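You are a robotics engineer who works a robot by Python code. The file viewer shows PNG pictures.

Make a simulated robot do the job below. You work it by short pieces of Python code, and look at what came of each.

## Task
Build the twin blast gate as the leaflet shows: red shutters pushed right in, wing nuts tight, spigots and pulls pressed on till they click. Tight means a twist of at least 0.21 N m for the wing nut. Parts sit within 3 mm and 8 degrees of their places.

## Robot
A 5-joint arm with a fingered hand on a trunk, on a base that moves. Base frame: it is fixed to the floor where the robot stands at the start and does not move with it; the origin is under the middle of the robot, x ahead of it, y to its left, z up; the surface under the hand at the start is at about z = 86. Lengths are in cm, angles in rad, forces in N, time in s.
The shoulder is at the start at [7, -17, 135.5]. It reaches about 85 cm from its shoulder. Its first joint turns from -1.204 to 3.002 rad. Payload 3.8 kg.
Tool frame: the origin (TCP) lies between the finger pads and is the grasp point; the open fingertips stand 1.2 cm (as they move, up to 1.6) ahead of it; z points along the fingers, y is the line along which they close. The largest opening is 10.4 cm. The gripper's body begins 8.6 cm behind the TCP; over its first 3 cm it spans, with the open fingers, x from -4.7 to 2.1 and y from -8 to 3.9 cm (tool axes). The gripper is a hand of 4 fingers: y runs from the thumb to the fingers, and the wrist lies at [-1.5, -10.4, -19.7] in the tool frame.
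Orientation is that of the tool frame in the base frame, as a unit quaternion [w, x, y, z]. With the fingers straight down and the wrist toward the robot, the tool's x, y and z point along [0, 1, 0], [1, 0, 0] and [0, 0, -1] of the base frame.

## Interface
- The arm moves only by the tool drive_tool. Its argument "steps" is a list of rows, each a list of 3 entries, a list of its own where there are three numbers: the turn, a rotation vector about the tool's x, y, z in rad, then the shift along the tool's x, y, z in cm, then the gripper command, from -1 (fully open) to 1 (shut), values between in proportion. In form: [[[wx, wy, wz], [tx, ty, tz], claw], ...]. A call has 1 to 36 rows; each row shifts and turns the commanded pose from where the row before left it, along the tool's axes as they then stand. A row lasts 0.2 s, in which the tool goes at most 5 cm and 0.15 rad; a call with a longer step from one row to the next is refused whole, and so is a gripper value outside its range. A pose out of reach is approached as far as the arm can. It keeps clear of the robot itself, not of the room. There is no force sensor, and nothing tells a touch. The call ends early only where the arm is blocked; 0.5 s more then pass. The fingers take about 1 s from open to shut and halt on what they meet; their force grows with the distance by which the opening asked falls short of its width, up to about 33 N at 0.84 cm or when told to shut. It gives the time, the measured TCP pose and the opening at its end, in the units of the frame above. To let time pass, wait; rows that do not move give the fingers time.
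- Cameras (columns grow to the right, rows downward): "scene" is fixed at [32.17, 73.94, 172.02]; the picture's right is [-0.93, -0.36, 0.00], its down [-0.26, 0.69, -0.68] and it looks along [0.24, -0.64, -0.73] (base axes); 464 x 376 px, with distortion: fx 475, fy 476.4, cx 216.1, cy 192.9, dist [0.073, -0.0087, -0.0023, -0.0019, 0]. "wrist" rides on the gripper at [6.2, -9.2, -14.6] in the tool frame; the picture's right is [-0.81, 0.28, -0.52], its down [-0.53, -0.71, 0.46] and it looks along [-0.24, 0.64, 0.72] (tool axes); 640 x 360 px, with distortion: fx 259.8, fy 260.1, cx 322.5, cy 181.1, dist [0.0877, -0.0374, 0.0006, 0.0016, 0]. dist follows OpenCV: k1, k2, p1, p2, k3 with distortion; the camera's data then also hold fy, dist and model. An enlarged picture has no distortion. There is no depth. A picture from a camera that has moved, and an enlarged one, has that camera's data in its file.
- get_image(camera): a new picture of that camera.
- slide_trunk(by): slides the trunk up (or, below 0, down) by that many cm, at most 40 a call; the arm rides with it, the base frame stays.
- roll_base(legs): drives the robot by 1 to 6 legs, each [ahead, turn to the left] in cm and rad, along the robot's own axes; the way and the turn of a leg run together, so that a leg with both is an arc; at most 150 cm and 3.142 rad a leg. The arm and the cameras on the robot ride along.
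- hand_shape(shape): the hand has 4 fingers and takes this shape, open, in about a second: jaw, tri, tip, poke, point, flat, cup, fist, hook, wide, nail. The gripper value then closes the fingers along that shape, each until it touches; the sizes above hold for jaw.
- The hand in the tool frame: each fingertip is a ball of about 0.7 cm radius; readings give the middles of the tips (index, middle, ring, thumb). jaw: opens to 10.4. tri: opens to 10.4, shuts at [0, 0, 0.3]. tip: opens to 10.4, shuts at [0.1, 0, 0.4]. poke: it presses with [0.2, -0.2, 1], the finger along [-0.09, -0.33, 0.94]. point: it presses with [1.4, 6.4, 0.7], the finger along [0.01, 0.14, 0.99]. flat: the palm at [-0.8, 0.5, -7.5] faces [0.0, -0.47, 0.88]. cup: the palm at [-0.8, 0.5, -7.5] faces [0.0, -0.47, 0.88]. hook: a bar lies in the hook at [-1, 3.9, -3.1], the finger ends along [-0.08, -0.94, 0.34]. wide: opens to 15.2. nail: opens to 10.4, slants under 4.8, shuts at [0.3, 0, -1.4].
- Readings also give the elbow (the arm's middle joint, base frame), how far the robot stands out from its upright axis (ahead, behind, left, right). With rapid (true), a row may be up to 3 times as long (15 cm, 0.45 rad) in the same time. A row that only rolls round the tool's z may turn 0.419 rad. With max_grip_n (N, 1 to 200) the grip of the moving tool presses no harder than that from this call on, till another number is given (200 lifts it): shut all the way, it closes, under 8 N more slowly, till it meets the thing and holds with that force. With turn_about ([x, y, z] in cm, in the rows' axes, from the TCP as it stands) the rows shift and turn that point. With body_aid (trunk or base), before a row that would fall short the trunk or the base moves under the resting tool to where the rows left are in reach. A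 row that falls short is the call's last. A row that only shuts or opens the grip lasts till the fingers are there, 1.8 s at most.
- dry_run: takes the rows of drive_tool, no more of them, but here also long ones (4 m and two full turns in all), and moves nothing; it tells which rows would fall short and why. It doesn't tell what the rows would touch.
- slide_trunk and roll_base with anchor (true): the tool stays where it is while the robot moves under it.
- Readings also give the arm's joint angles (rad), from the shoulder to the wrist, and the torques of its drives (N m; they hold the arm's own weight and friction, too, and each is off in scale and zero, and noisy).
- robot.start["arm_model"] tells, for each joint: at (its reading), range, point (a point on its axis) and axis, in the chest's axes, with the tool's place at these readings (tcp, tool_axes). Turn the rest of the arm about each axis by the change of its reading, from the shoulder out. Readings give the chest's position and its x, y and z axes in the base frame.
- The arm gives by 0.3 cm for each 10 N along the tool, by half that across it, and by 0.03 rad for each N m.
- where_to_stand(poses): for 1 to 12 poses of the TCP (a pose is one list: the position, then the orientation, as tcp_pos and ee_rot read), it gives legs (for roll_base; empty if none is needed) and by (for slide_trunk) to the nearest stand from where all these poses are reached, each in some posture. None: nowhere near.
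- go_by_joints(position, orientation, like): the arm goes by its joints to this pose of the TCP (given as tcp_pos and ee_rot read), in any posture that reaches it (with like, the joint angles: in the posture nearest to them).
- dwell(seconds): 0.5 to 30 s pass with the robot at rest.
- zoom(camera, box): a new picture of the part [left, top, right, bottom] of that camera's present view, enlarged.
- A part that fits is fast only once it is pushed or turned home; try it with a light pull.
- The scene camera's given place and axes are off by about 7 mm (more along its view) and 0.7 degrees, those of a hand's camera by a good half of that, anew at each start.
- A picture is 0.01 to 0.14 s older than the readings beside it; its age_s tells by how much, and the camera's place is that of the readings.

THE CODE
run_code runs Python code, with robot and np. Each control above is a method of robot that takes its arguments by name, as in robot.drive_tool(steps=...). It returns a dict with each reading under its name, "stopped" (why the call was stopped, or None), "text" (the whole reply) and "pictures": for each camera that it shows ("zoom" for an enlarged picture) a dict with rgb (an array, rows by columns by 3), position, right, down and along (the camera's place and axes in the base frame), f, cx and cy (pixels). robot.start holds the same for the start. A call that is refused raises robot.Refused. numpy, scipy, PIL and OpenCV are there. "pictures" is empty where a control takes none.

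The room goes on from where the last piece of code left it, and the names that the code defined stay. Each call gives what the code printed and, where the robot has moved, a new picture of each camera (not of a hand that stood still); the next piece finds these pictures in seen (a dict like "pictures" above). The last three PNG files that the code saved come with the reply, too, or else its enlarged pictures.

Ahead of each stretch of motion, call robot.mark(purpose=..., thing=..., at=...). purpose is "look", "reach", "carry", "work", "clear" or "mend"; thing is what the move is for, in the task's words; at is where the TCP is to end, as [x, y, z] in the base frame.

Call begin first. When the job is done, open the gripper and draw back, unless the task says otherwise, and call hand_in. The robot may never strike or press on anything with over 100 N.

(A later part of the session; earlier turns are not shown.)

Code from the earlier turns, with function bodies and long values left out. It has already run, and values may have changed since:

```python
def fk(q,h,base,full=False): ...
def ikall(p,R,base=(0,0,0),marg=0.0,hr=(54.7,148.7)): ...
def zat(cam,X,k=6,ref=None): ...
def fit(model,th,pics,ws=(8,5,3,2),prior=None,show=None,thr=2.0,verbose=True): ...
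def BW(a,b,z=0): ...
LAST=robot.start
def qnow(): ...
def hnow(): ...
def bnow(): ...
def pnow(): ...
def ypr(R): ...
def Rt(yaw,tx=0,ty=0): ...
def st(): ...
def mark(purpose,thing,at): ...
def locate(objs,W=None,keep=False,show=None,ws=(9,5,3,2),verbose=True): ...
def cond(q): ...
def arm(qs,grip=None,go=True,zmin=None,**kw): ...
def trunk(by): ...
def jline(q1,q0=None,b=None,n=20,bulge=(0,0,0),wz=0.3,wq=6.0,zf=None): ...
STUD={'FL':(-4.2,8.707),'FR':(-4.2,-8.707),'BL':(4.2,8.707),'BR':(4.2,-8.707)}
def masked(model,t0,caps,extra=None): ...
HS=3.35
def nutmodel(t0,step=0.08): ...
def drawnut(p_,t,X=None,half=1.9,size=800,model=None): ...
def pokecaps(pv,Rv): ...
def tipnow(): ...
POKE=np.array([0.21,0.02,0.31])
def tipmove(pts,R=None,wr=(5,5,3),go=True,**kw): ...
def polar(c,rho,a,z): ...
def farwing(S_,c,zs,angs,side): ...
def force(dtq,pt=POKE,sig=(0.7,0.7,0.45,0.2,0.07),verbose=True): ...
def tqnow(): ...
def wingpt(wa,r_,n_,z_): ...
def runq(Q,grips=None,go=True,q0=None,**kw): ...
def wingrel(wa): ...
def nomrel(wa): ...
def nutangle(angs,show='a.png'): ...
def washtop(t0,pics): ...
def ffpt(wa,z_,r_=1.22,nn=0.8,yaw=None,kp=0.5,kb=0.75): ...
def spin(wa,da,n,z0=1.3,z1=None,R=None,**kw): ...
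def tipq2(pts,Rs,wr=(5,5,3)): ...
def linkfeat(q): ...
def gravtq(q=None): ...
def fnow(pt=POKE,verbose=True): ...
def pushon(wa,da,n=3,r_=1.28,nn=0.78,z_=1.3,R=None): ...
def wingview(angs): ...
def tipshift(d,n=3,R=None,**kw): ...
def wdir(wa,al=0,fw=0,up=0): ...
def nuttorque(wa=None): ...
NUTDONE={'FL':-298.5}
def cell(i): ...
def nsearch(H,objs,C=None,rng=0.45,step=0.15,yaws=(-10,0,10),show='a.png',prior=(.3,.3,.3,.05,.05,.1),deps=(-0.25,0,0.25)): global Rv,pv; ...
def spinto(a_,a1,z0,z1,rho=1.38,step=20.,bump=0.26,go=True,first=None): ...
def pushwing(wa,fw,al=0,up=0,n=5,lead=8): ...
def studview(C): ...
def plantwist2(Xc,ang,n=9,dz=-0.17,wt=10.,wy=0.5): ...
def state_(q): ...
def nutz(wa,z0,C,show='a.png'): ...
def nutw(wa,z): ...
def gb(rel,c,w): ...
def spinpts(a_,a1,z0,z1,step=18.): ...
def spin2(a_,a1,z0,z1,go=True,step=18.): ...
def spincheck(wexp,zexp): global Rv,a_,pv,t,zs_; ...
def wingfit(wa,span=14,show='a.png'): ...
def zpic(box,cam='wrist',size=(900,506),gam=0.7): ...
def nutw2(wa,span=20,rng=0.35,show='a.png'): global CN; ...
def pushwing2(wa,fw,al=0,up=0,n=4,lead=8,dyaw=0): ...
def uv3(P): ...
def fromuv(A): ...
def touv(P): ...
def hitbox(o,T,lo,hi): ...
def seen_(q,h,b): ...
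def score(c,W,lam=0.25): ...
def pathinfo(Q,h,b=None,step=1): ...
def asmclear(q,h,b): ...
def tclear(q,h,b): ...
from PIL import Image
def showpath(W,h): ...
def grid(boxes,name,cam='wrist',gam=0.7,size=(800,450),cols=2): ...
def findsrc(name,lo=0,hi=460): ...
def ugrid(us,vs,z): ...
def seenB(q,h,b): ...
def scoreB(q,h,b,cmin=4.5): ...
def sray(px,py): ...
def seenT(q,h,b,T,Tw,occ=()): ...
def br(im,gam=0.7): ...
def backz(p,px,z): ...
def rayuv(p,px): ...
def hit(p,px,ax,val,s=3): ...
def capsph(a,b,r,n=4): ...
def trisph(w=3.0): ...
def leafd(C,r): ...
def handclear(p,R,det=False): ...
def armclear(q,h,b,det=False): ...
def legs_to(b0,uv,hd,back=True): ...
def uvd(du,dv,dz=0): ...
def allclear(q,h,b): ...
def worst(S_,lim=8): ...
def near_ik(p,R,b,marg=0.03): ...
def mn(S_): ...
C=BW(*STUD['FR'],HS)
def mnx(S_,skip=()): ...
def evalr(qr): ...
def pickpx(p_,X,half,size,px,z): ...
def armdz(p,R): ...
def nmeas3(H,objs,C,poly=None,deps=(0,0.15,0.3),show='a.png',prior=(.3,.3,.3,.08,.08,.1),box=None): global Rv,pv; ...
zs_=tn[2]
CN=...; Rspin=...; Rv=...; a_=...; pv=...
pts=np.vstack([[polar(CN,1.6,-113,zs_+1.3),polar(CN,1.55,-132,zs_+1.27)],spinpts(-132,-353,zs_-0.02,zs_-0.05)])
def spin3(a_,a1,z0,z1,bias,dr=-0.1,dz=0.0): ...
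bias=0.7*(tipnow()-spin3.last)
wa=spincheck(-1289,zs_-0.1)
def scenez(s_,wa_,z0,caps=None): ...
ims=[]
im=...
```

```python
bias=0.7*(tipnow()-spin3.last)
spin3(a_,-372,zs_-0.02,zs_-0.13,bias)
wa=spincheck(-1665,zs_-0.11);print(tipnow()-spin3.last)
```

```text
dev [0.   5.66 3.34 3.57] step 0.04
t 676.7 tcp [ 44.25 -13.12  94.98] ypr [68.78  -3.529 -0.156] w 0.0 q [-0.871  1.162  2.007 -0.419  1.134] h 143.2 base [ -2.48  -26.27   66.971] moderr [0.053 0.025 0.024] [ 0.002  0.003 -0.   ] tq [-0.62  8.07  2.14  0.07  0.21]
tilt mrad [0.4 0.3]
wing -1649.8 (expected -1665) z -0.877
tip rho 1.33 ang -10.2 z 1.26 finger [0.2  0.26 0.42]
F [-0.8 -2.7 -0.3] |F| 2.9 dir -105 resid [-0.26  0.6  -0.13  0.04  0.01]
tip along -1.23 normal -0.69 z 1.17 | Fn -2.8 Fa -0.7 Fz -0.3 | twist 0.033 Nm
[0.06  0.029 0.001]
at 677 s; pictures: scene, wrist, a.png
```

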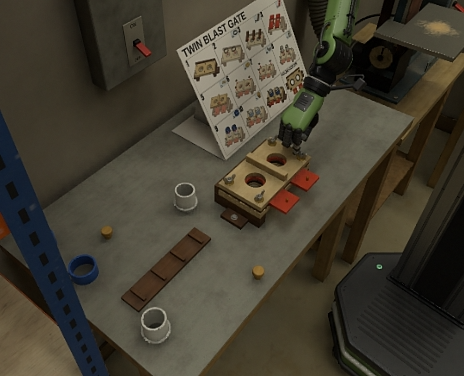

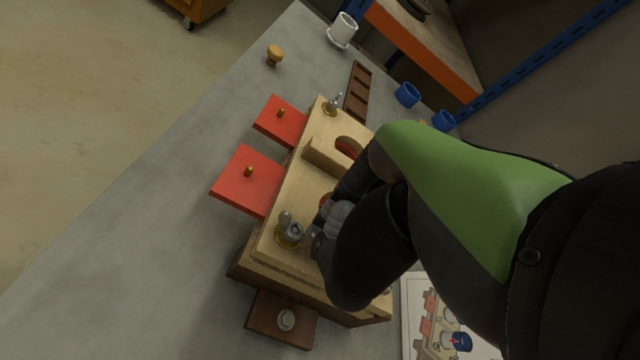

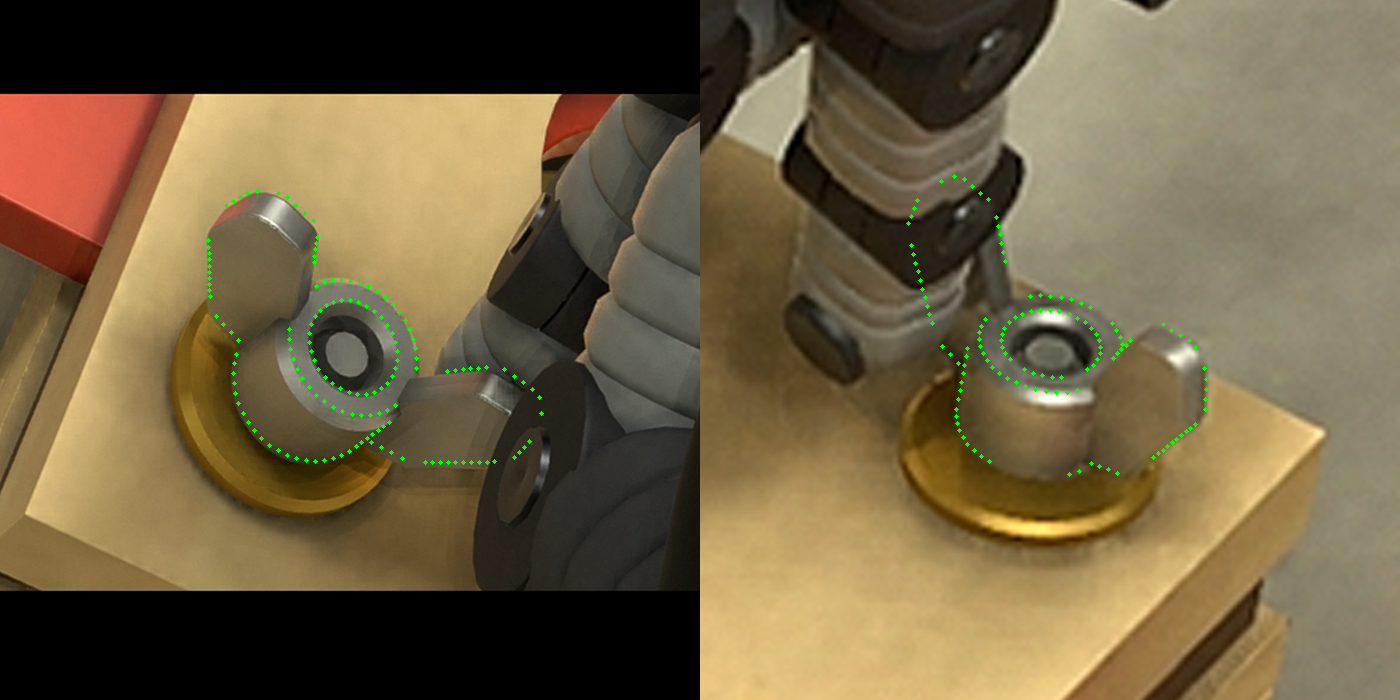

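```python
bias=0.7*(tipnow()-spin3.last)
spin3(a_,-55,zs_-0.02,zs_-0.04,bias)
wa=spincheck(-1705,zs_-0.015);print(tipnow()-spin3.last)
```

```text
dev [0.   2.77 1.   0.62] step 0.02
t 677.9 tcp [ 43.73 -14.13  94.81] ypr [69.837 -2.265 -0.296] w 0.0 q [-0.897  1.176  2.011 -0.412  1.133] h 143.3 base [ -2.67  -26.29   66.965] moderr [ 0.221 -0.136  0.046] [0.001 0.002 0.   ] tq [0.35 7.82 3.62 0.61 0.34]
tilt mrad [ 0.2 -0.3]
wing -1704.8 (expected -1705) z -0.887
tip rho 1.43 ang -56.0 z 1.20 finger [0.17 0.04 0.3 ]
F [-2.2 -1.6  2.9] |F| 4.0 dir -144 resid [-0.13  0.32 -0.07  0.    0.04]
tip along -1.25 normal -0.73 z 1.21 | Fn -2.3 Fa -1.4 Fz 2.9 | twist 0.027 Nm
[ 0.066 -0.136 -0.075]
at 678 s; pictures: scene, wrist, a.png
```

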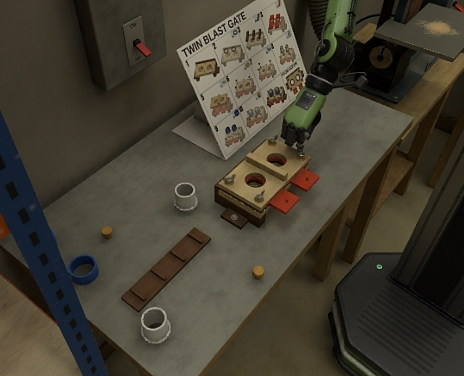

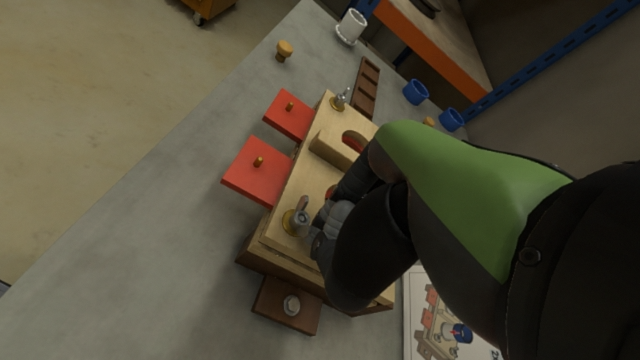

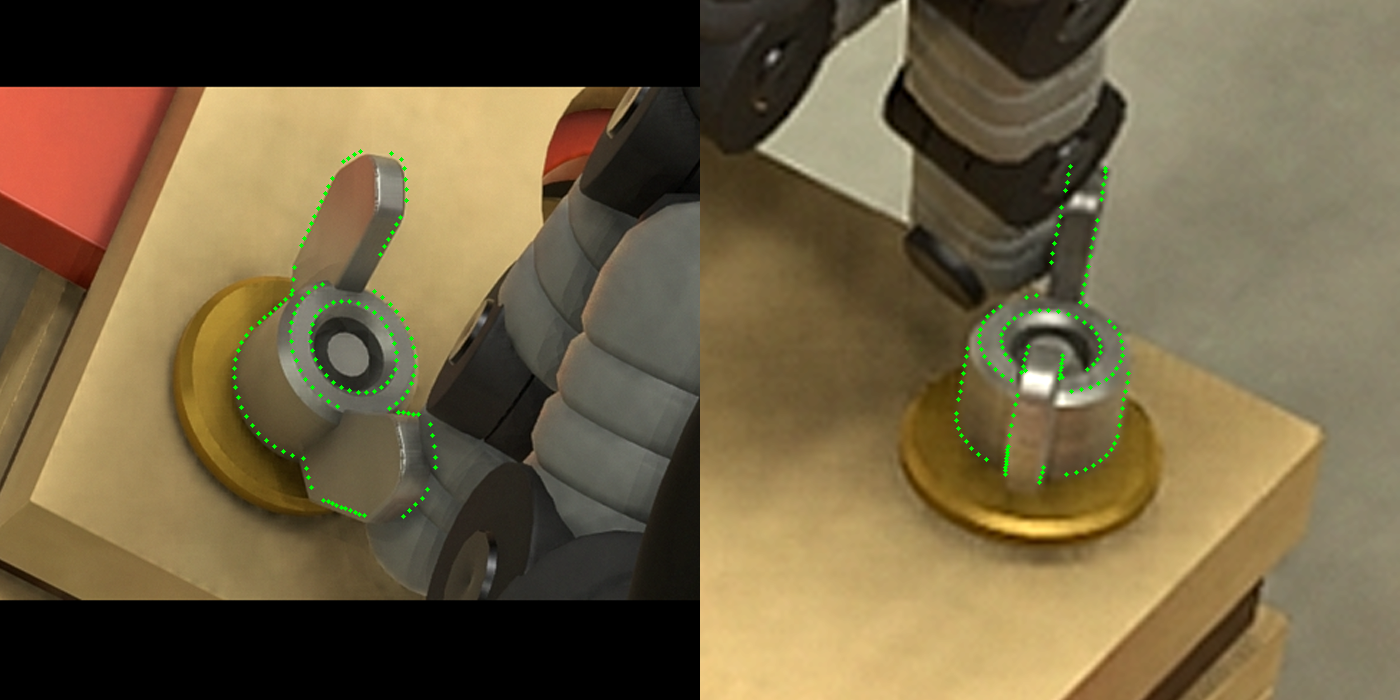

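```python
bias=0.7*(tipnow()-spin3.last);n_=9;s=np.linspace(0,1,n_+1)[1:];a=a_+(-190-a_)*s;yw=ypr(Rv)[0]+(104-ypr(Rv)[0])*s;rel=a-yw
r_=1.3+0.2*gb(rel,78,36);z_=zs_-0.03*s+1.27-0.14*gb(rel,80,45)
pts=np.c_[CN[0]+r_*np.cos(np.radians(a)),CN[1]+r_*np.sin(np.radians(a)),z_]
Q,D=tipq2(pts+bias,[Rt(y_) for y_ in yw]);print(D.round(1).T,np.abs(np.diff(np.vstack([qnow(),Q]),axis=0)).max(1).round(2),r_.round(2))
assert np.abs(np.diff(np.vstack([qnow(),Q]),axis=0)).max()<0.15
mark('work','fourth wing nut',pts[-1]-Rv@POKE);runq(Q);st()
wa=spincheck(-1848,zs_-0.03);print(tipnow()-pts[-1])
```

```text
[[  0.    0.    0.    0.    0.    0.    0.    0.    0. ]
 [ -2.1  -2.3  -2.9  -3.8  -5.   -6.3  -7.7  -9.2 -10.6]
 [  0.7   0.8   1.    1.3   1.8   2.4   3.1   3.8   4.4]
 [  0.6   1.    1.6   2.6   4.    5.9   8.2  10.9  13.6]] [0.05 0.05 0.04 0.05 0.05 0.05 0.05 0.05 0.04] [1.3  1.3  1.3  1.3  1.31 1.34 1.42 1.49 1.48]
t 680.2 tcp [ 41.33 -12.64  94.55] ypr [91.036 -9.365 -5.596] w 0.0 q [-0.894  1.115  1.969 -0.145  0.752] h 143.2 base [ -2.58  -26.47   66.971] moderr [ 0.23   0.178 -0.2  ] [-0.001 -0.001 -0.   ] tq [2.35 8.56 3.11 0.72 0.27]
tilt mrad [ 0.5 -0.4]
wing -1824.4 (expected -1848) z -0.933
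tip rho 1.62 ang 173.5 z 1.00 finger [ 0.34 -0.33  0.16]
F [1.8 2.  2.4] |F| 3.6 dir 49 resid [-0.1   0.42 -0.25  0.06  0.02]
tip along -1.51 normal -0.89 z 1.07 | Fn -2.6 Fa 0.8 Fz 2.4 | twist 0.040 Nm
[-0.149 -0.074 -0.162]
at 680 s; pictures: scene, wrist, a.png
```

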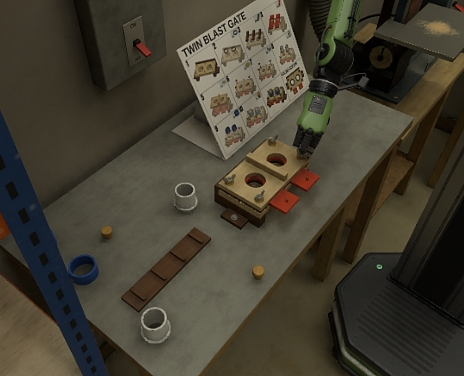

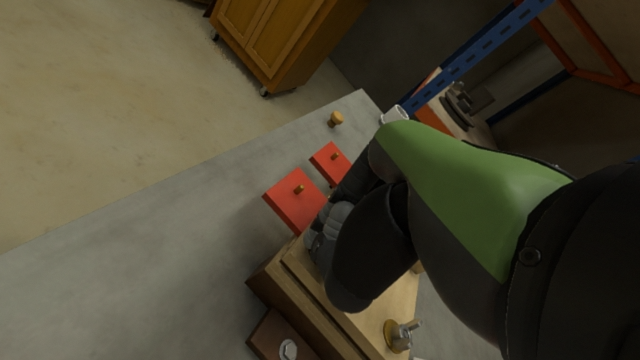

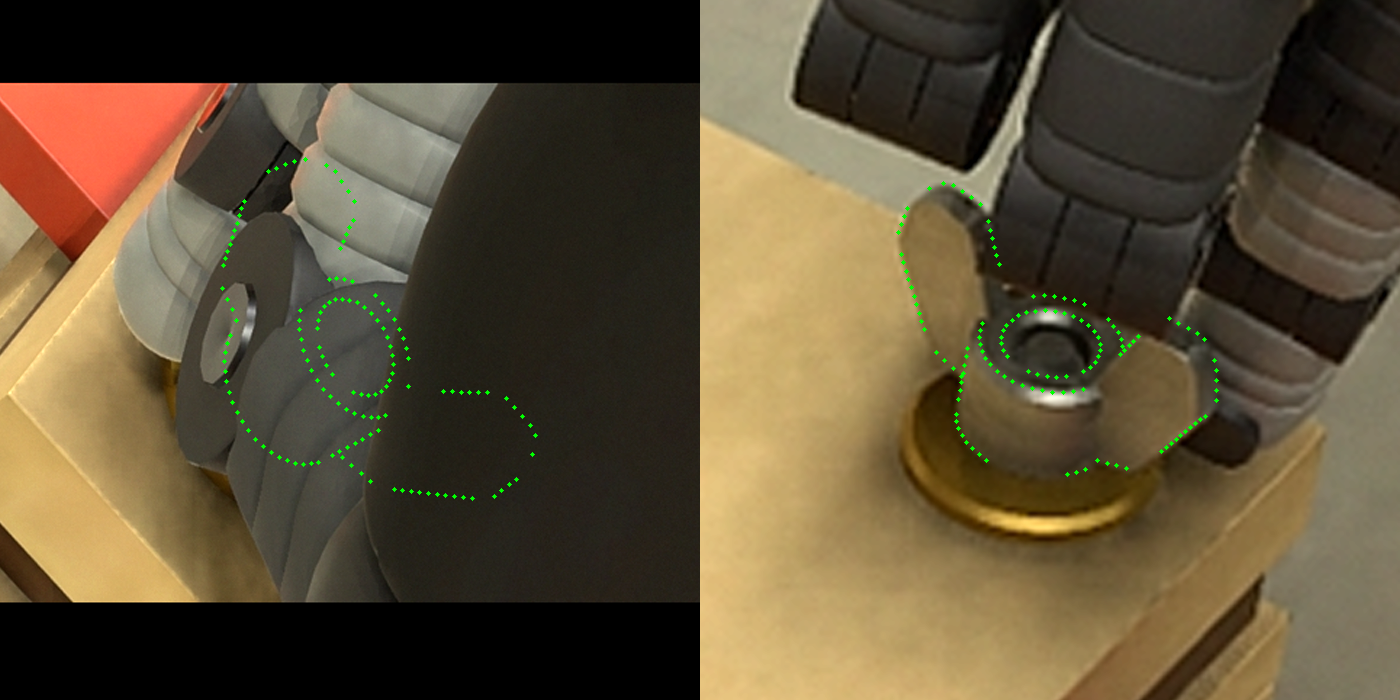

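```python
wa=155.6;zs_=C[2]-0.96;off=pv-fk(qnow(),hnow(),bnow())[0]
for w_,yws in ((155,(100,110,120)),(126,(95,105,115)),(100,(80,95,105)),(75,(65,75,85)),(50,(45,55,65))):
    for yw in yws:
        X=wingpt(w_,1.12,0.88 if w_>120 else 0.88-(126-w_)*0.02,1.12);R_=Rt(yw);q,h=min(ikall(X-R_@POKE-off,R_,bnow(),marg=0.05,hr=(100,148.3)),key=lambda x:np.linalg.norm(x[0]-qnow()));print(w_,yw,q.round(2),round(h,1),np.round(cond(q),1))
```

```text
155 100 [-1.03  1.52  1.98 -0.08  1.03] 141.0 [0.6 3.2]
155 110 [-1.05  1.6   1.94  0.06  0.96] 140.6 [0.6 3. ]
155 120 [-1.08  1.69  1.9   0.18  0.89] 140.2 [0.6 2.9]
126 95 [-1.01  1.5   2.02 -0.16  1.09] 140.7 [0.6 3.3]
126 105 [-1.03  1.58  1.97 -0.02  1.02] 140.4 [0.6 3.1]
126 115 [-1.06  1.66  1.92  0.11  0.95] 140.0 [0.6 3. ]
100 80 [-0.96  1.42  2.08 -0.37  1.24] 140.3 [0.8 4.1]
100 95 [-1.    1.53  2.   -0.14  1.13] 140.3 [0.6 3.3]
100 105 [-1.02  1.61  1.95 -0.    1.05] 140.0 [0.6 3.1]
75 65 [-0.92  1.36  2.14 -0.59  1.39] 139.8 [1.  5.6]
75 75 [-0.94  1.41  2.08 -0.42  1.29] 140.3 [0.8 4.3]
75 85 [-0.97  1.47  2.02 -0.26  1.21] 140.5 [0.7 3.6]
50 45 [-0.92  1.39  2.26 -0.92  1.7 ] 137.7 [ 1.2 11.2]
50 55 [-0.9   1.32  2.17 -0.73  1.49] 139.7 [1.2 7.5]
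50 65 [-0.92  1.34  2.1  -0.55  1.37] 140.6 [1.  5.3]
at 680 s; pictures: none, as the robot has not moved
```

```python
X=wingpt(wa,1.15,1.15,1.12);R_=Rt(108);q,h=min(ikall(X-R_@POKE-off,R_,bnow(),marg=0.05,hr=(100,148.3)),key=lambda x:np.linalg.norm(x[0]-qnow()));print(q.round(2),h,hnow())
Q=jline(q,n=7,wz=0.3,wq=2.,bulge=tuple(wdir(wa,0.1,-0.25,0)))
for q_ in Q:
    p_,R1=fk(q_,hnow(),bnow());d_=p_+off+R1@POKE-np.r_[CN[:2],zs_];print('along %.2f normal %.2f z %.2f'%(d_@wdir(wa,1),-d_@wdir(wa,0,1),d_[2]),ypr(R1).round(0))
mark('work','fourth wing nut',X-R_@POKE)
arm(Q);st()
LM=['asm5','tailR','tailL','pull2']
pv,Rv=locate(LM);o_=nomrel(wa)
if 0.9<o_[0]<1.45 and 0.95<o_[1]<1.45:
    trunk(1.15-o_[2]);st();pv,Rv=locate(LM);o_=nomrel(wa);wa=wingfit(wa,10);nuttorque(wa)
```

```text
[-1.05  1.58  1.95  0.03  0.97] 140.88385458584528 143.2
along 1.53 normal 0.70 z 1.41 [93. -9. -5.]
along 1.51 normal 0.88 z 1.80 [95. -8. -4.]
along 1.47 normal 1.02 z 2.17 [98. -6. -3.]
along 1.42 normal 1.12 z 2.53 [100.  -5.  -2.]
along 1.34 normal 1.16 z 2.87 [103.  -4.  -2.]
along 1.25 normal 1.17 z 3.18 [105.  -2.  -1.]
along 1.15 normal 1.15 z 3.44 [108.  -0.   0.]
t 681.6 tcp [ 41.42 -13.34  97.1 ] ypr [107.945   0.018  -0.113] w 0.0 q [-1.051  1.578  1.946  0.03   0.97 ] h 143.2 base [ -2.53  -26.3    66.976] moderr [ 0.059 -0.08  -0.064] [ 0.001 -0.    -0.002] tq [3.12 6.1  1.72 0.46 0.29]
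vis [ 41.286 -13.379  96.974] [107.939   0.068   0.059] adj [-0.131  0.879  0.164 -0.088  0.058 -0.171] n [('asm5', 42), ('tailR', 59)] med 0.12 inl 0.98
unloaded tip along 1.13 normal 1.11 z 3.43
t 682.3 tcp [ 41.47 -13.22  94.74] ypr [107.945   0.      0.   ] w 0.0 q [-1.051  1.58   1.944  0.031  0.974] h 140.86 base [ -2.52  -26.41   66.971] moderr [ 0.019  0.146 -0.086] [0.002 0.001 0.001] tq [4.44 7.34 1.52 0.38 0.29]
vis [ 41.378 -13.487  94.852] [107.906   0.21    0.078] adj [-0.158  0.236 -0.349 -0.104 -0.114 -0.067] n [('asm5', 11), ('tailR', 49)] med 0.17 inl 0.97
unloaded tip along 1.00 normal 1.17 z 1.30
wing 153.6 (wrist 149 scene 154)
F [ 1.2 -2.   5.8] |F| 6.2 dir -59 resid [-0.08  0.42  0.13 -0.06  0.04]
tip along 0.93 normal 1.19 z 1.29 | Fn -1.3 Fa -2.0 Fz 5.8 | twist -0.015 Nm
at 682 s; pictures: scene, wrist, a.png
```

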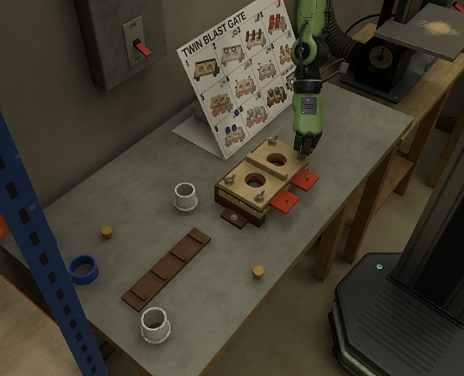

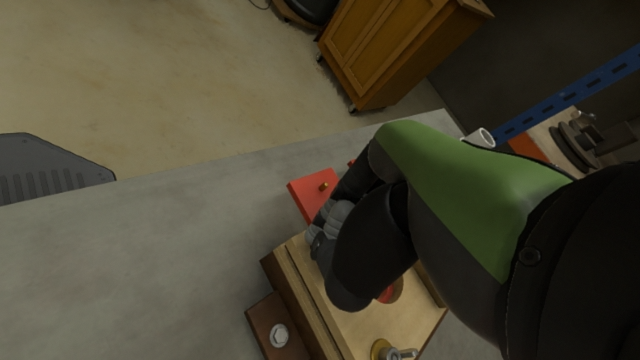

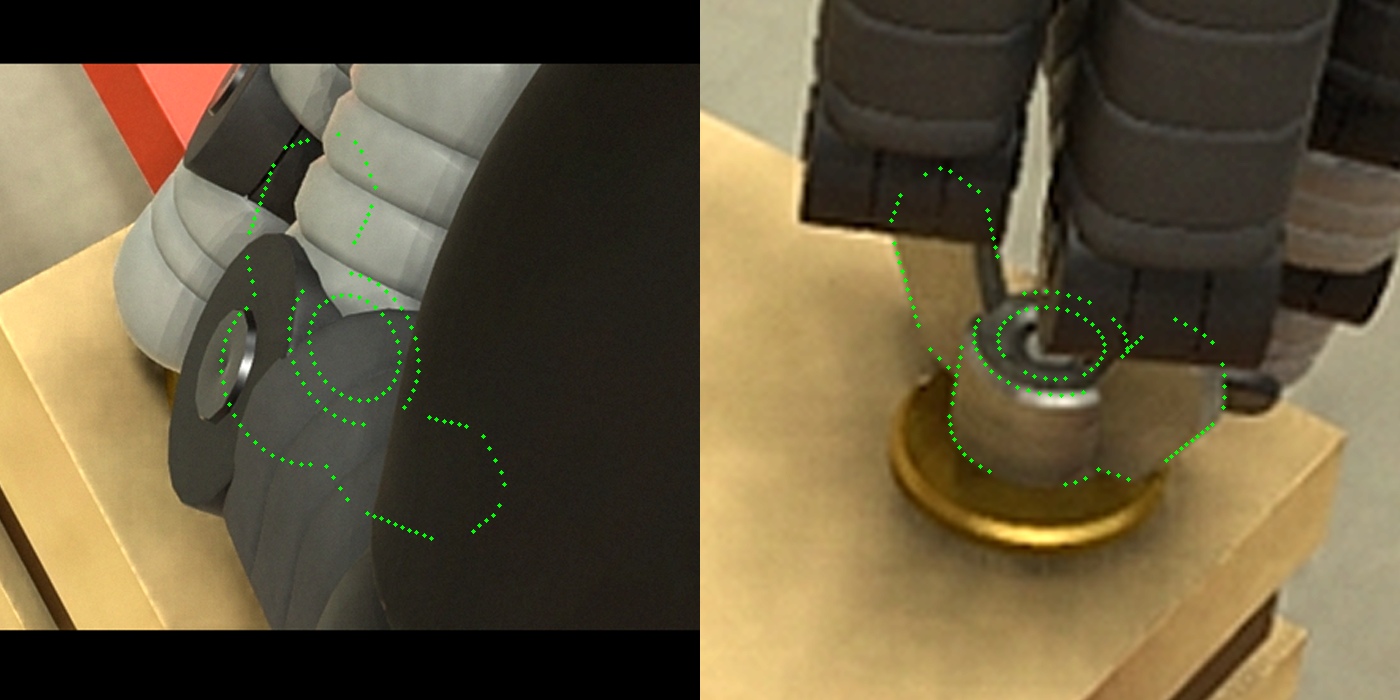

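```python
def nomtip(w_,al=1.12,z_=1.15):
    T_=0.0 if w_>127 else 0.04+0.0036*(126-w_);return wingpt(w_,al,0.88-0.055*T_/0.0115,z_)
pv=pv+0.4*(pnow()+[-0.1,-0.08,-0.05]-pv)
ws_=[150,140,130,121,113,105];pts=[nomtip(w_) for w_ in ws_]
Q,D=tipq2(pts,[Rt(y_) for y_ in (108,108,108,107,106,104)]);print(D.round(1).T,np.abs(np.diff(np.vstack([qnow(),Q]),axis=0)).max(1).round(2))
mark('work','fourth wing nut',pts[-1]-Rv@POKE);runq(Q);st()
pv,Rv=locate(LM);wa=wingfit(108,22);nuttorque(wa);nomrel(wa);print(LAST['fingertips'][0])
```

```text
[[ 0.   0.   0.   0.   0.   0. ]
 [-2.  -3.1 -4.1 -5.2 -5.6 -5.7]
 [ 1.1  1.4  1.6  1.8  1.9  1.8]
 [ 2.8  4.   5.1  6.   6.3  6. ]] [0.07 0.03 0.03 0.03 0.02 0.02]
t 683.9 tcp [ 41.78 -11.98  94.87] ypr [98.401 -5.189 -2.91 ] w 0.0 q [-0.955  1.382  1.974 -0.077  0.925] h 140.9 base [ -2.54  -26.34   66.976] moderr [-0.152 -0.118  0.108] [-0.002 -0.     0.003] tq [ 6.7   8.68 -0.21 -0.45  0.01]
vis [ 41.712 -12.014  94.748] [98.187 -5.392 -2.834] adj [ 2.071  0.781 -0.655 -0.121  0.079 -0.088] n [('asm5', 41), ('tailR', 66), ('tailL', 24), ('pull2', 42)] med 0.20 inl 0.98
wing 110.0 (wrist 106 scene 111)
F [ 6.3 11.3 -7.7] |F| 15.0 dir 61 resid [-0.03  0.04 -0.19  0.06 -0.01]
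tip along 0.84 normal 0.88 z 1.43 | Fn 9.8 Fa 8.5 Fz -7.7 | twist 0.094 Nm
unloaded tip along 1.20 normal 0.69 z 1.19
[0.31, -0.35, 0.03]
at 684 s; pictures: scene, wrist, a.png
```

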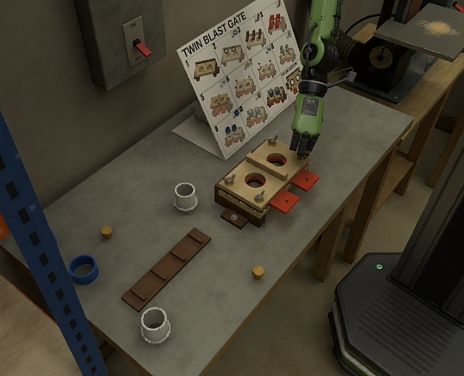

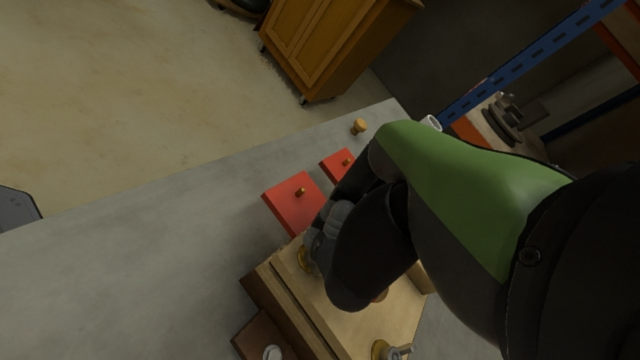

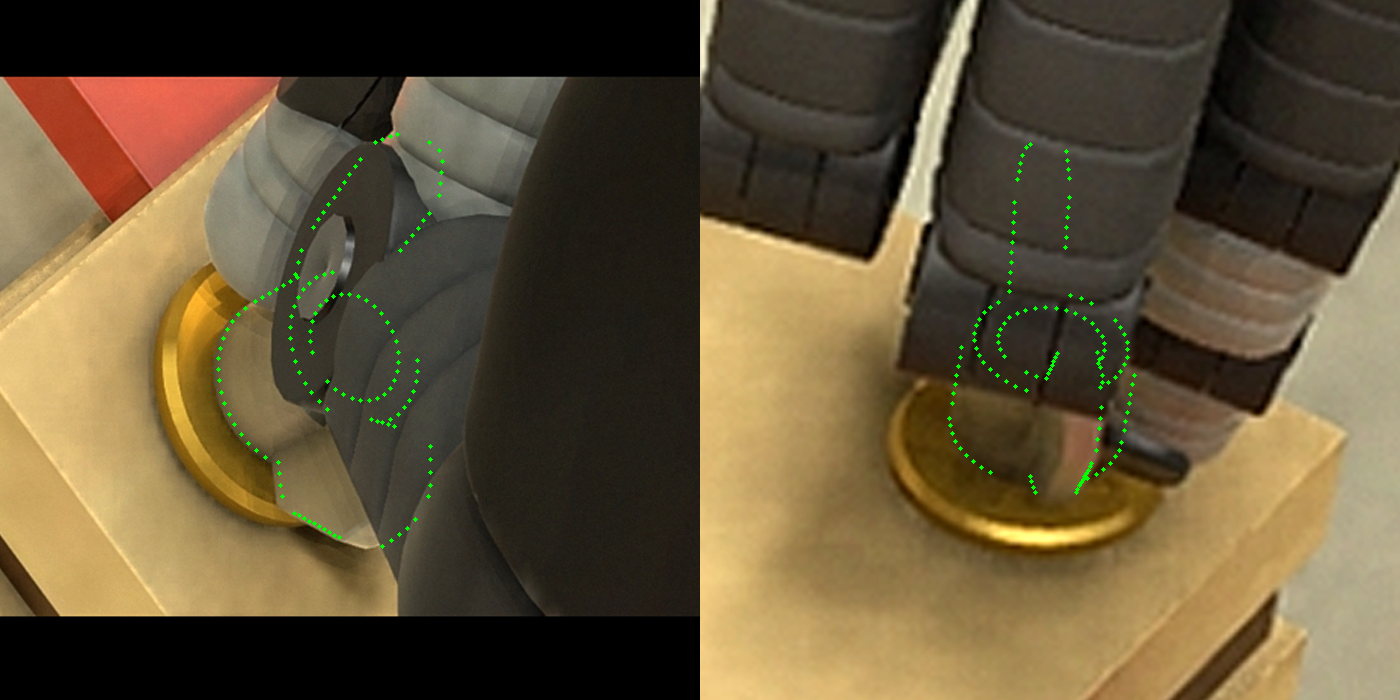

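```python
X_=tipnow();d0=wdir(wa,0.05,-0.75,0.55)
Q,D=tipq2([X_+d0*s for s in (0.4,0.8,1)],[Rt(100)]*3);print(D.round(1).T);runq(Q);trunk(-0.62);st()
pv,Rv=locate(LM);wa=wingfit(wa,8);nuttorque(wa);nomrel(wa);print(LAST['fingertips'][0])
```

```text
[[ 0.   0.   0. ]
 [-3.8 -2.4 -1.5]
 [ 0.9  0.5  0.3]
 [ 3.2  1.9  1.2]]
t 685.8 tcp [ 41.54 -11.8   94.74] ypr [98.726 -1.565 -0.579] w 0.0 q [-0.995  1.499  2.    -0.103  1.037] h 140.14 base [ -2.54  -26.34   66.971] moderr [0.047 0.125 0.154] [-0.     0.003 -0.001] tq [3.79 7.66 2.17 0.29 0.28]
vis [ 41.401 -11.869  94.57 ] [98.755 -1.54  -0.538] adj [ 0.434 -0.062  1.631 -0.158  0.084 -0.156] n [('asm5', 65), ('tailR', 28), ('pull2', 58)] med 0.26 inl 0.92
wing 113.0 (wrist 113 scene 115)
F [ 2.2 -9.  16. ] |F| 18.5 dir -76 resid [ 0.06 -0.13  0.21 -0.08  0.03]
tip along 1.51 normal 0.90 z 1.02 | Fn -1.5 Fa -9.2 Fz 16.0 | twist -0.035 Nm
unloaded tip along 1.47 normal 0.87 z 1.02
[0.25, 0.05, 0.31]
at 686 s; pictures: scene, wrist, a.png
```

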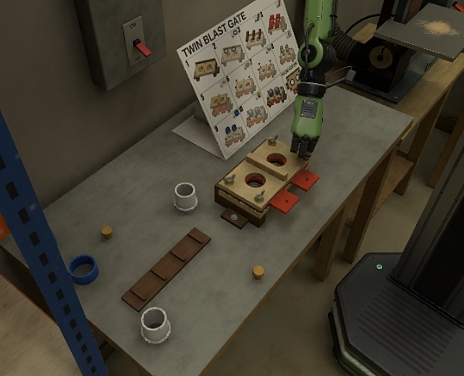

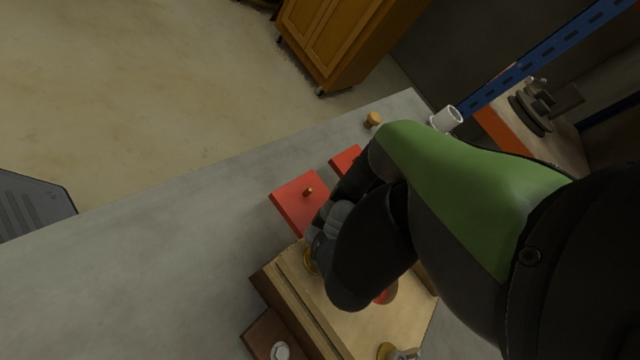

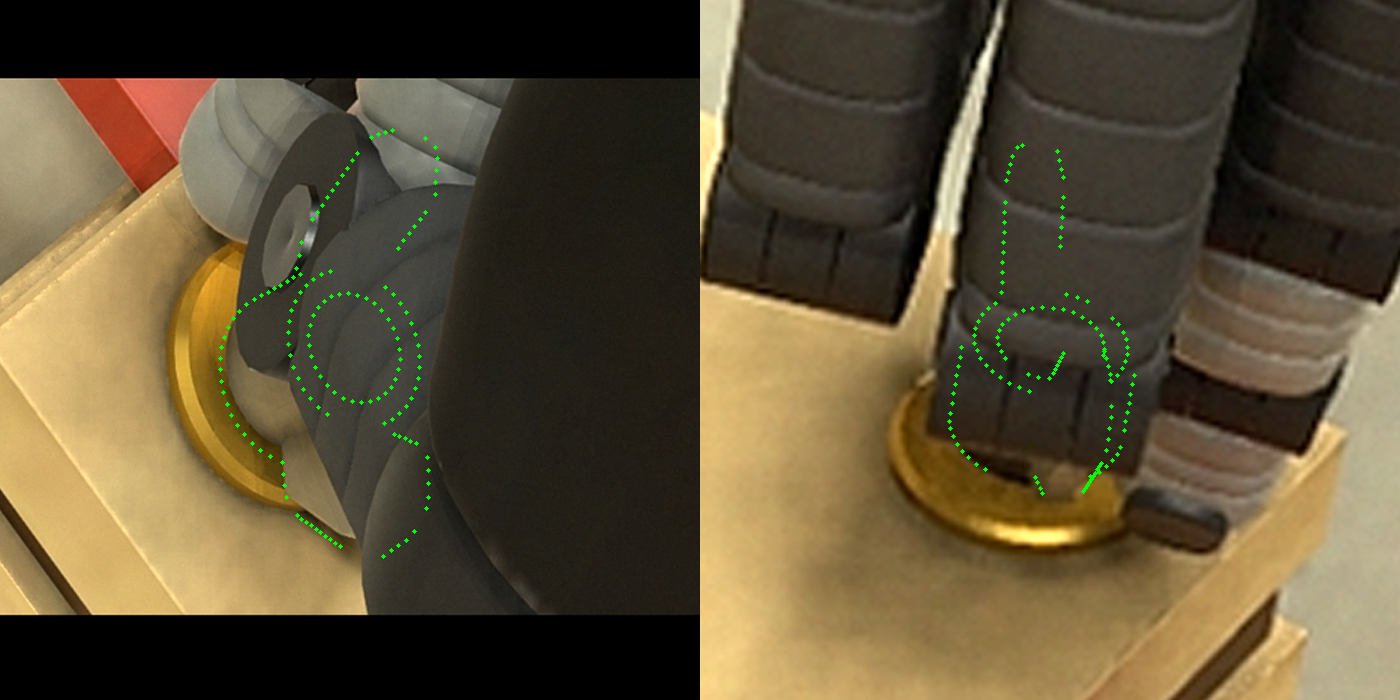

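```python
wa=112.0
pts=[wingpt(112,1.22,0.95,1.12)]+[nomtip(w_,1.2,1.12) for w_ in (110,102,94,87,80)]
Q,D=tipq2(pts,[Rt(y_) for y_ in (100,99,93,86,80,74)]);print(D.round(1).T,np.abs(np.diff(np.vstack([qnow(),Q]),axis=0)).max(1).round(2))
mark('work','fourth wing nut',pts[-1]-Rv@POKE);runq(Q);st()
pv,Rv=locate(LM);wa=wingfit(85,22);nuttorque(wa);nomrel(wa);print(LAST['fingertips'][0])
```

```text
[[ 0.   0.   0.   0.   0.   0. ]
 [ 0.6  0.   0.6  0.7  0.4  0.1]
 [-0.2 -0.  -0.   0.1  0.1  0. ]
 [-0.5 -0.  -0.2  0.1  0.1  0. ]] [0.07 0.02 0.09 0.11 0.08 0.08]
t 687.5 tcp [ 42.22 -11.82  94.99] ypr [74.485 -0.036  0.583] w 0.0 q [-0.944  1.395  2.1   -0.44   1.299] h 140.24 base [ -2.78  -26.33   67.007] moderr [ 0.022 -0.065  0.134] [-0.002 -0.002  0.002] tq [ 5.32  9.06 -4.26 -2.98 -0.31]
vis [ 42.197 -11.87   94.924] [74.405 -0.052  0.537] adj [ 0.029  0.15   0.914 -0.083 -0.057 -0.136] n [('asm5', 136), ('tailR', 86), ('tailL', 86), ('pull2', 60)] med 0.50 inl 0.86
wing 81.0 (wrist 80 scene 82)
F [15.7 -4.1  6. ] |F| 17.3 dir -15 resid [ 0.2  -0.55  0.06 -0.01 -0.02]
tip along 0.85 normal 0.80 z 1.43 | Fn 16.1 Fa -1.6 Fz 6.0 | twist 0.135 Nm
unloaded tip along 0.99 normal 0.73 z 1.38
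[0.26, -0.12, 0.26]
at 687 s; pictures: scene, wrist, a.png
```

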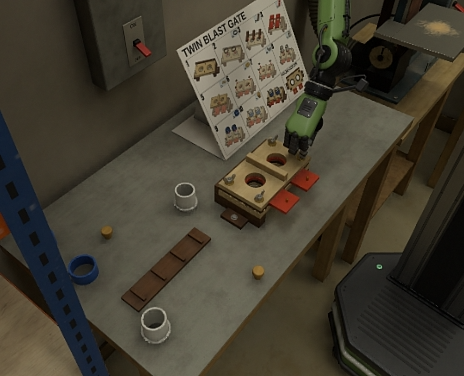

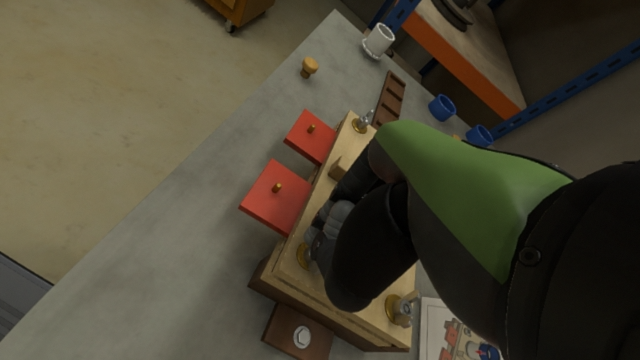

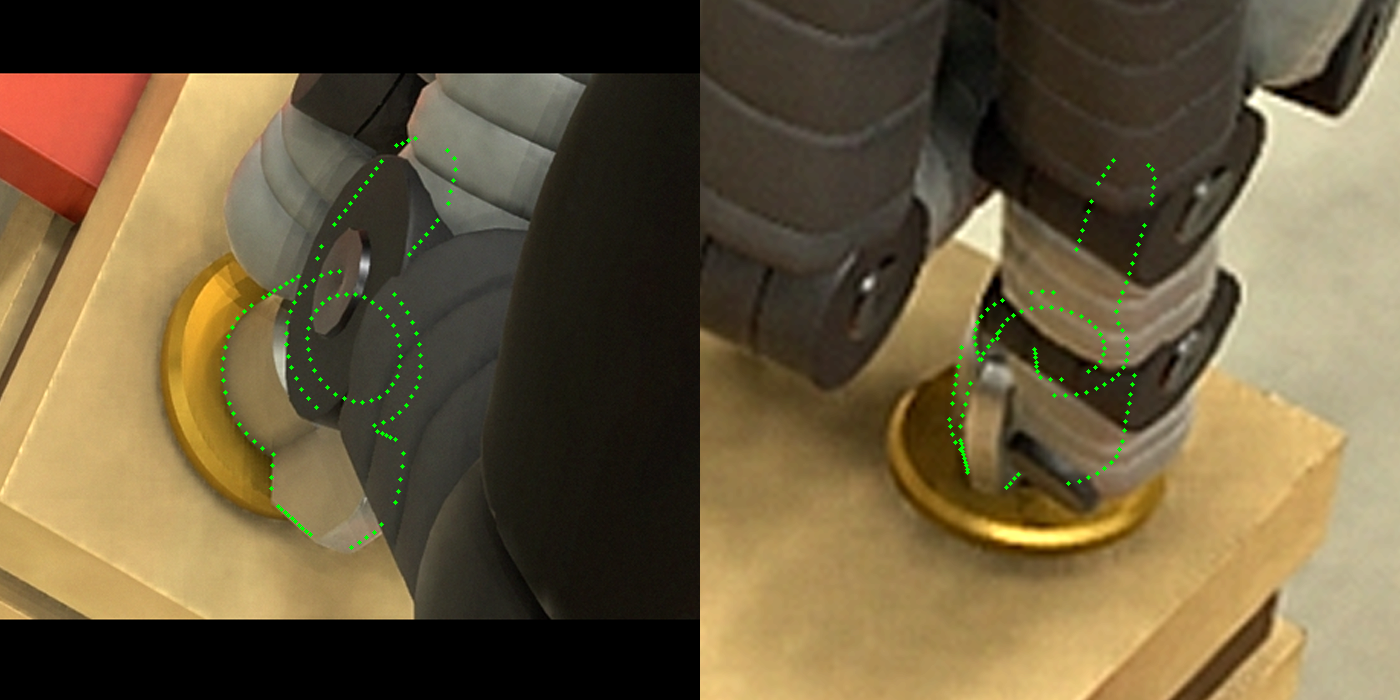

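```python
X_=tipnow();d0=wdir(wa,0.0,-1.05,0.0)
Q,D=tipq2([X_+d0*s for s in (0.4,0.8,1)],[Rv]*3);print(D.round(1).T);runq(Q);st()
pv,Rv=locate(LM);wa=wingfit(wa,8);nuttorque(wa);nomrel(wa);print(LAST['fingertips'][0])
```

```text
[[ 0.   0.   0. ]
 [-0.5 -1.1 -1.4]
 [-0.  -0.1 -0.1]
 [-0.2 -0.3 -0.3]]
t 688.6 tcp [ 42.16 -11.77  94.76] ypr [74.37  -1.135  0.156] w 0.0 q [-0.929  1.351  2.114 -0.459  1.248] h 140.25 base [ -2.65 -26.54  66.94] moderr [ 0.206  0.153 -0.087] [ 0.001  0.001 -0.001] tq [2.87 7.84 2.02 0.   0.23]
vis [ 42.024 -11.744  94.749] [74.46  -1.166  0.069] adj [ 1.846 -0.273  1.527 -0.059  0.011  0.063] n [('asm5', 132), ('tailR', 86), ('tailL', 86), ('pull2', 60)] med 0.81 inl 0.91
wing 81.0 (wrist 79 scene 81)
F [1.6 0.2 1. ] |F| 1.9 dir 7 resid [-0.03  0.03 -0.   -0.01  0.02]
tip along 1.43 normal 0.83 z 1.15 | Fn 1.5 Fa 0.4 Fz 1.0 | twist 0.022 Nm
unloaded tip along 1.09 normal 0.92 z 1.20
[0.16, 0.37, 0.37]
at 689 s; pictures: scene, wrist, a.png
```

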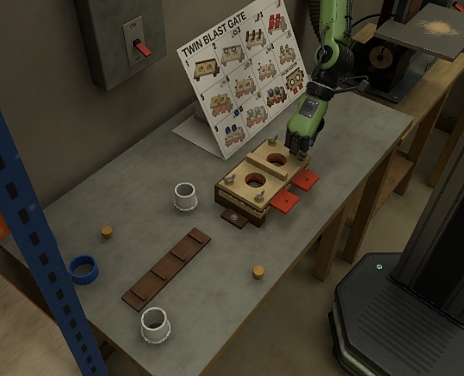

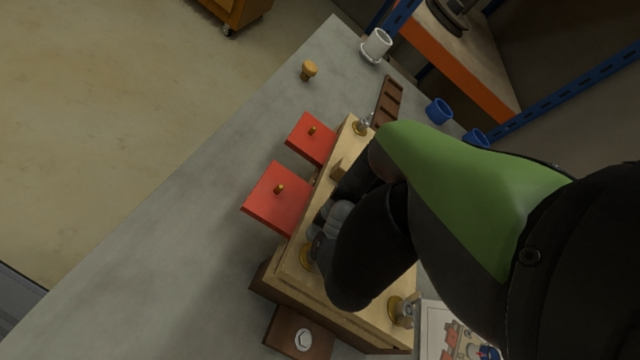

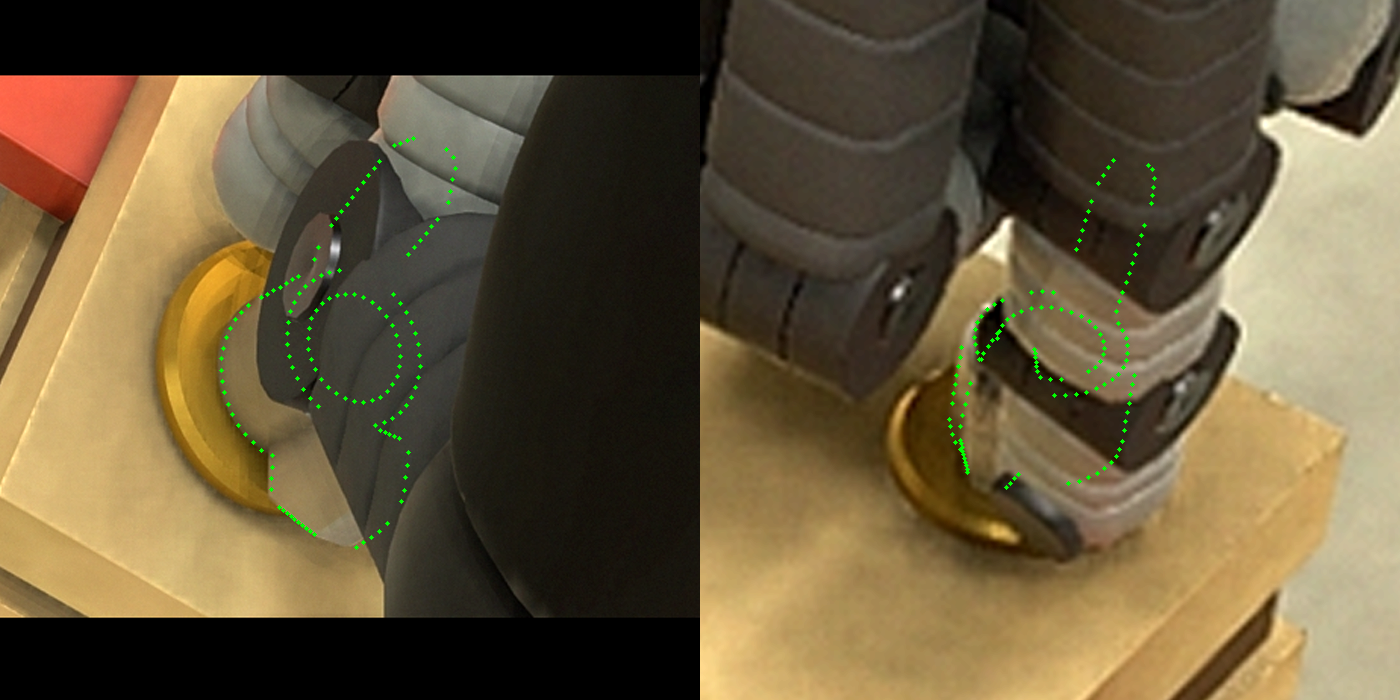

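```python
pts=[wingpt(81,1.1,0.55,1.1),wingpt(80,1.15,0.15,1.02)]+[nomtip(w_,al_,z_) for w_,al_,z_ in ((75,1.2,0.95),(69,1.22,0.92),(63,1.25,0.9))]
Q,D=tipq2(pts,[Rt(y_) for y_ in (74,74,71,67,63)]);print(D.round(1).T,np.abs(np.diff(np.vstack([qnow(),Q]),axis=0)).max(1).round(2))
mark('work','fourth wing nut',pts[-1]-Rv@POKE);runq(Q);st()
pv,Rv=locate(LM);wa=wingfit(64,18);nuttorque(wa);nomrel(wa);print(LAST['fingertips'][0])
```

```text
[[ 0.   0.   0.   0.   0. ]
 [-1.  -1.  -1.1 -1.3 -1.5]
 [-0.1 -0.  -0.   0.   0.1]
 [-0.3 -0.3 -0.3 -0.5 -0.6]] [0.02 0.01 0.03 0.05 0.06]
t 690.1 tcp [ 42.48 -11.65  94.77] ypr [63.849 -1.75   1.583] w 0.0 q [-0.89   1.269  2.126 -0.567  1.33 ] h 140.31 base [ -3.04  -26.19   67.014] moderr [ 0.171 -0.097  0.053] [-0.001 -0.001  0.   ] tq [ 2.4   9.82 -6.94 -4.22 -0.58]
vis [ 42.417 -11.699  94.816] [63.795 -1.703  1.517] adj [-0.532  0.061  0.295  0.055 -0.03  -0.038] n [('asm5', 115), ('tailR', 86), ('tailL', 83), ('pull2', 60)] med 0.51 inl 0.93
wing 71.0 (wrist 66 scene 72)
F [19.9 -7.4  0. ] |F| 21.2 dir -20 resid [ 0.17 -0.18  0.02  0.03 -0.08]
tip along 1.08 normal 0.72 z 1.22 | Fn 21.2 Fa -0.5 Fz 0.0 | twist 0.230 Nm
unloaded tip along 1.13 normal 0.74 z 1.27
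[0.18, -0.02, 0.36]
at 690 s; pictures: scene, wrist, a.png
```

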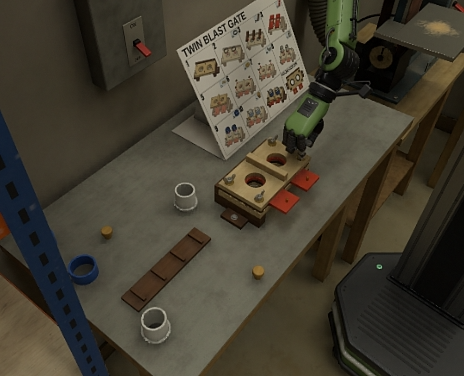

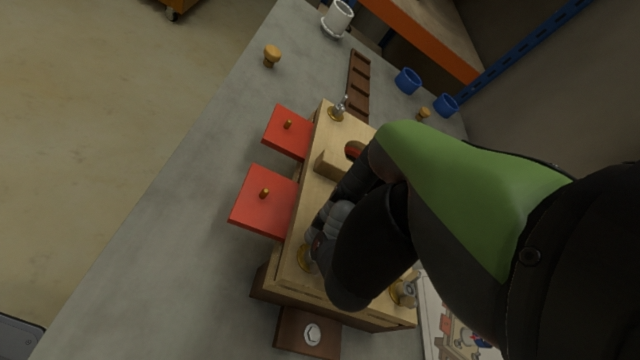

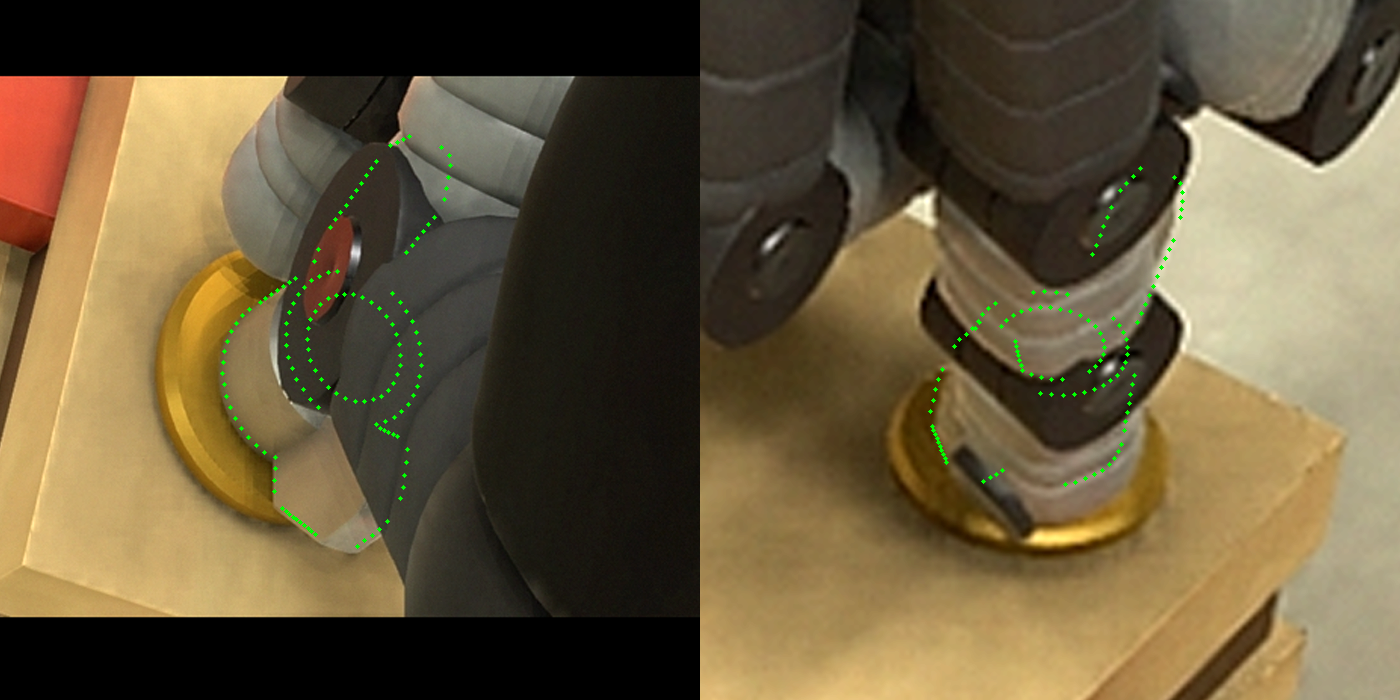

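```python
wa=nutw2(68,8,0.2,show=None)
pushwing2(wa,0.75,al=0.03,up=-0.06,n=3,lead=9,dyaw=-8)
pv,Rv=locate(LM);wa=nutw2(wa-15,14,0.2);nuttorque(wa);nomrel(wa);print(LAST['fingertips'][0])
```

```text
wrist nut [-0.047 -0.076 -0.96 ] wing 72.5
end [55.8 -1.8  1.7] step 0.04
t 691.3 tcp [ 42.89 -11.52  94.85] ypr [56.001 -1.824  1.876] w 0.0 q [-0.864  1.218  2.149 -0.674  1.391] h 140.18 base [ -3.04 -25.95  67.02] moderr [ 0.161 -0.033  0.205] [-0.004 -0.005  0.001] tq [  1.4   10.92 -10.05  -6.09  -0.93]
vis [ 42.844 -11.705  94.843] [55.92  -1.755  1.96 ] adj [-1.004 -1.719  0.633 -0.013 -0.117  0.031] n [('asm5', 146), ('tailR', 86), ('tailL', 86), ('pull2', 60)] med 0.49 inl 0.92
wrist nut [-0.045 -0.074 -0.96 ] wing 58.4
F [ 26.7 -14.2   3. ] |F| 30.4 dir -28 resid [ 0.4  -0.32  0.04  0.06 -0.15]
tip along 1.21 normal 0.56 z 1.33 | Fn 30.2 Fa 1.8 Fz 3.0 | twist 0.367 Nm
unloaded tip along 1.23 normal 0.58 z 1.30
[0.19, 0.0, 0.28]
at 691 s; pictures: scene, wrist, a.png
```

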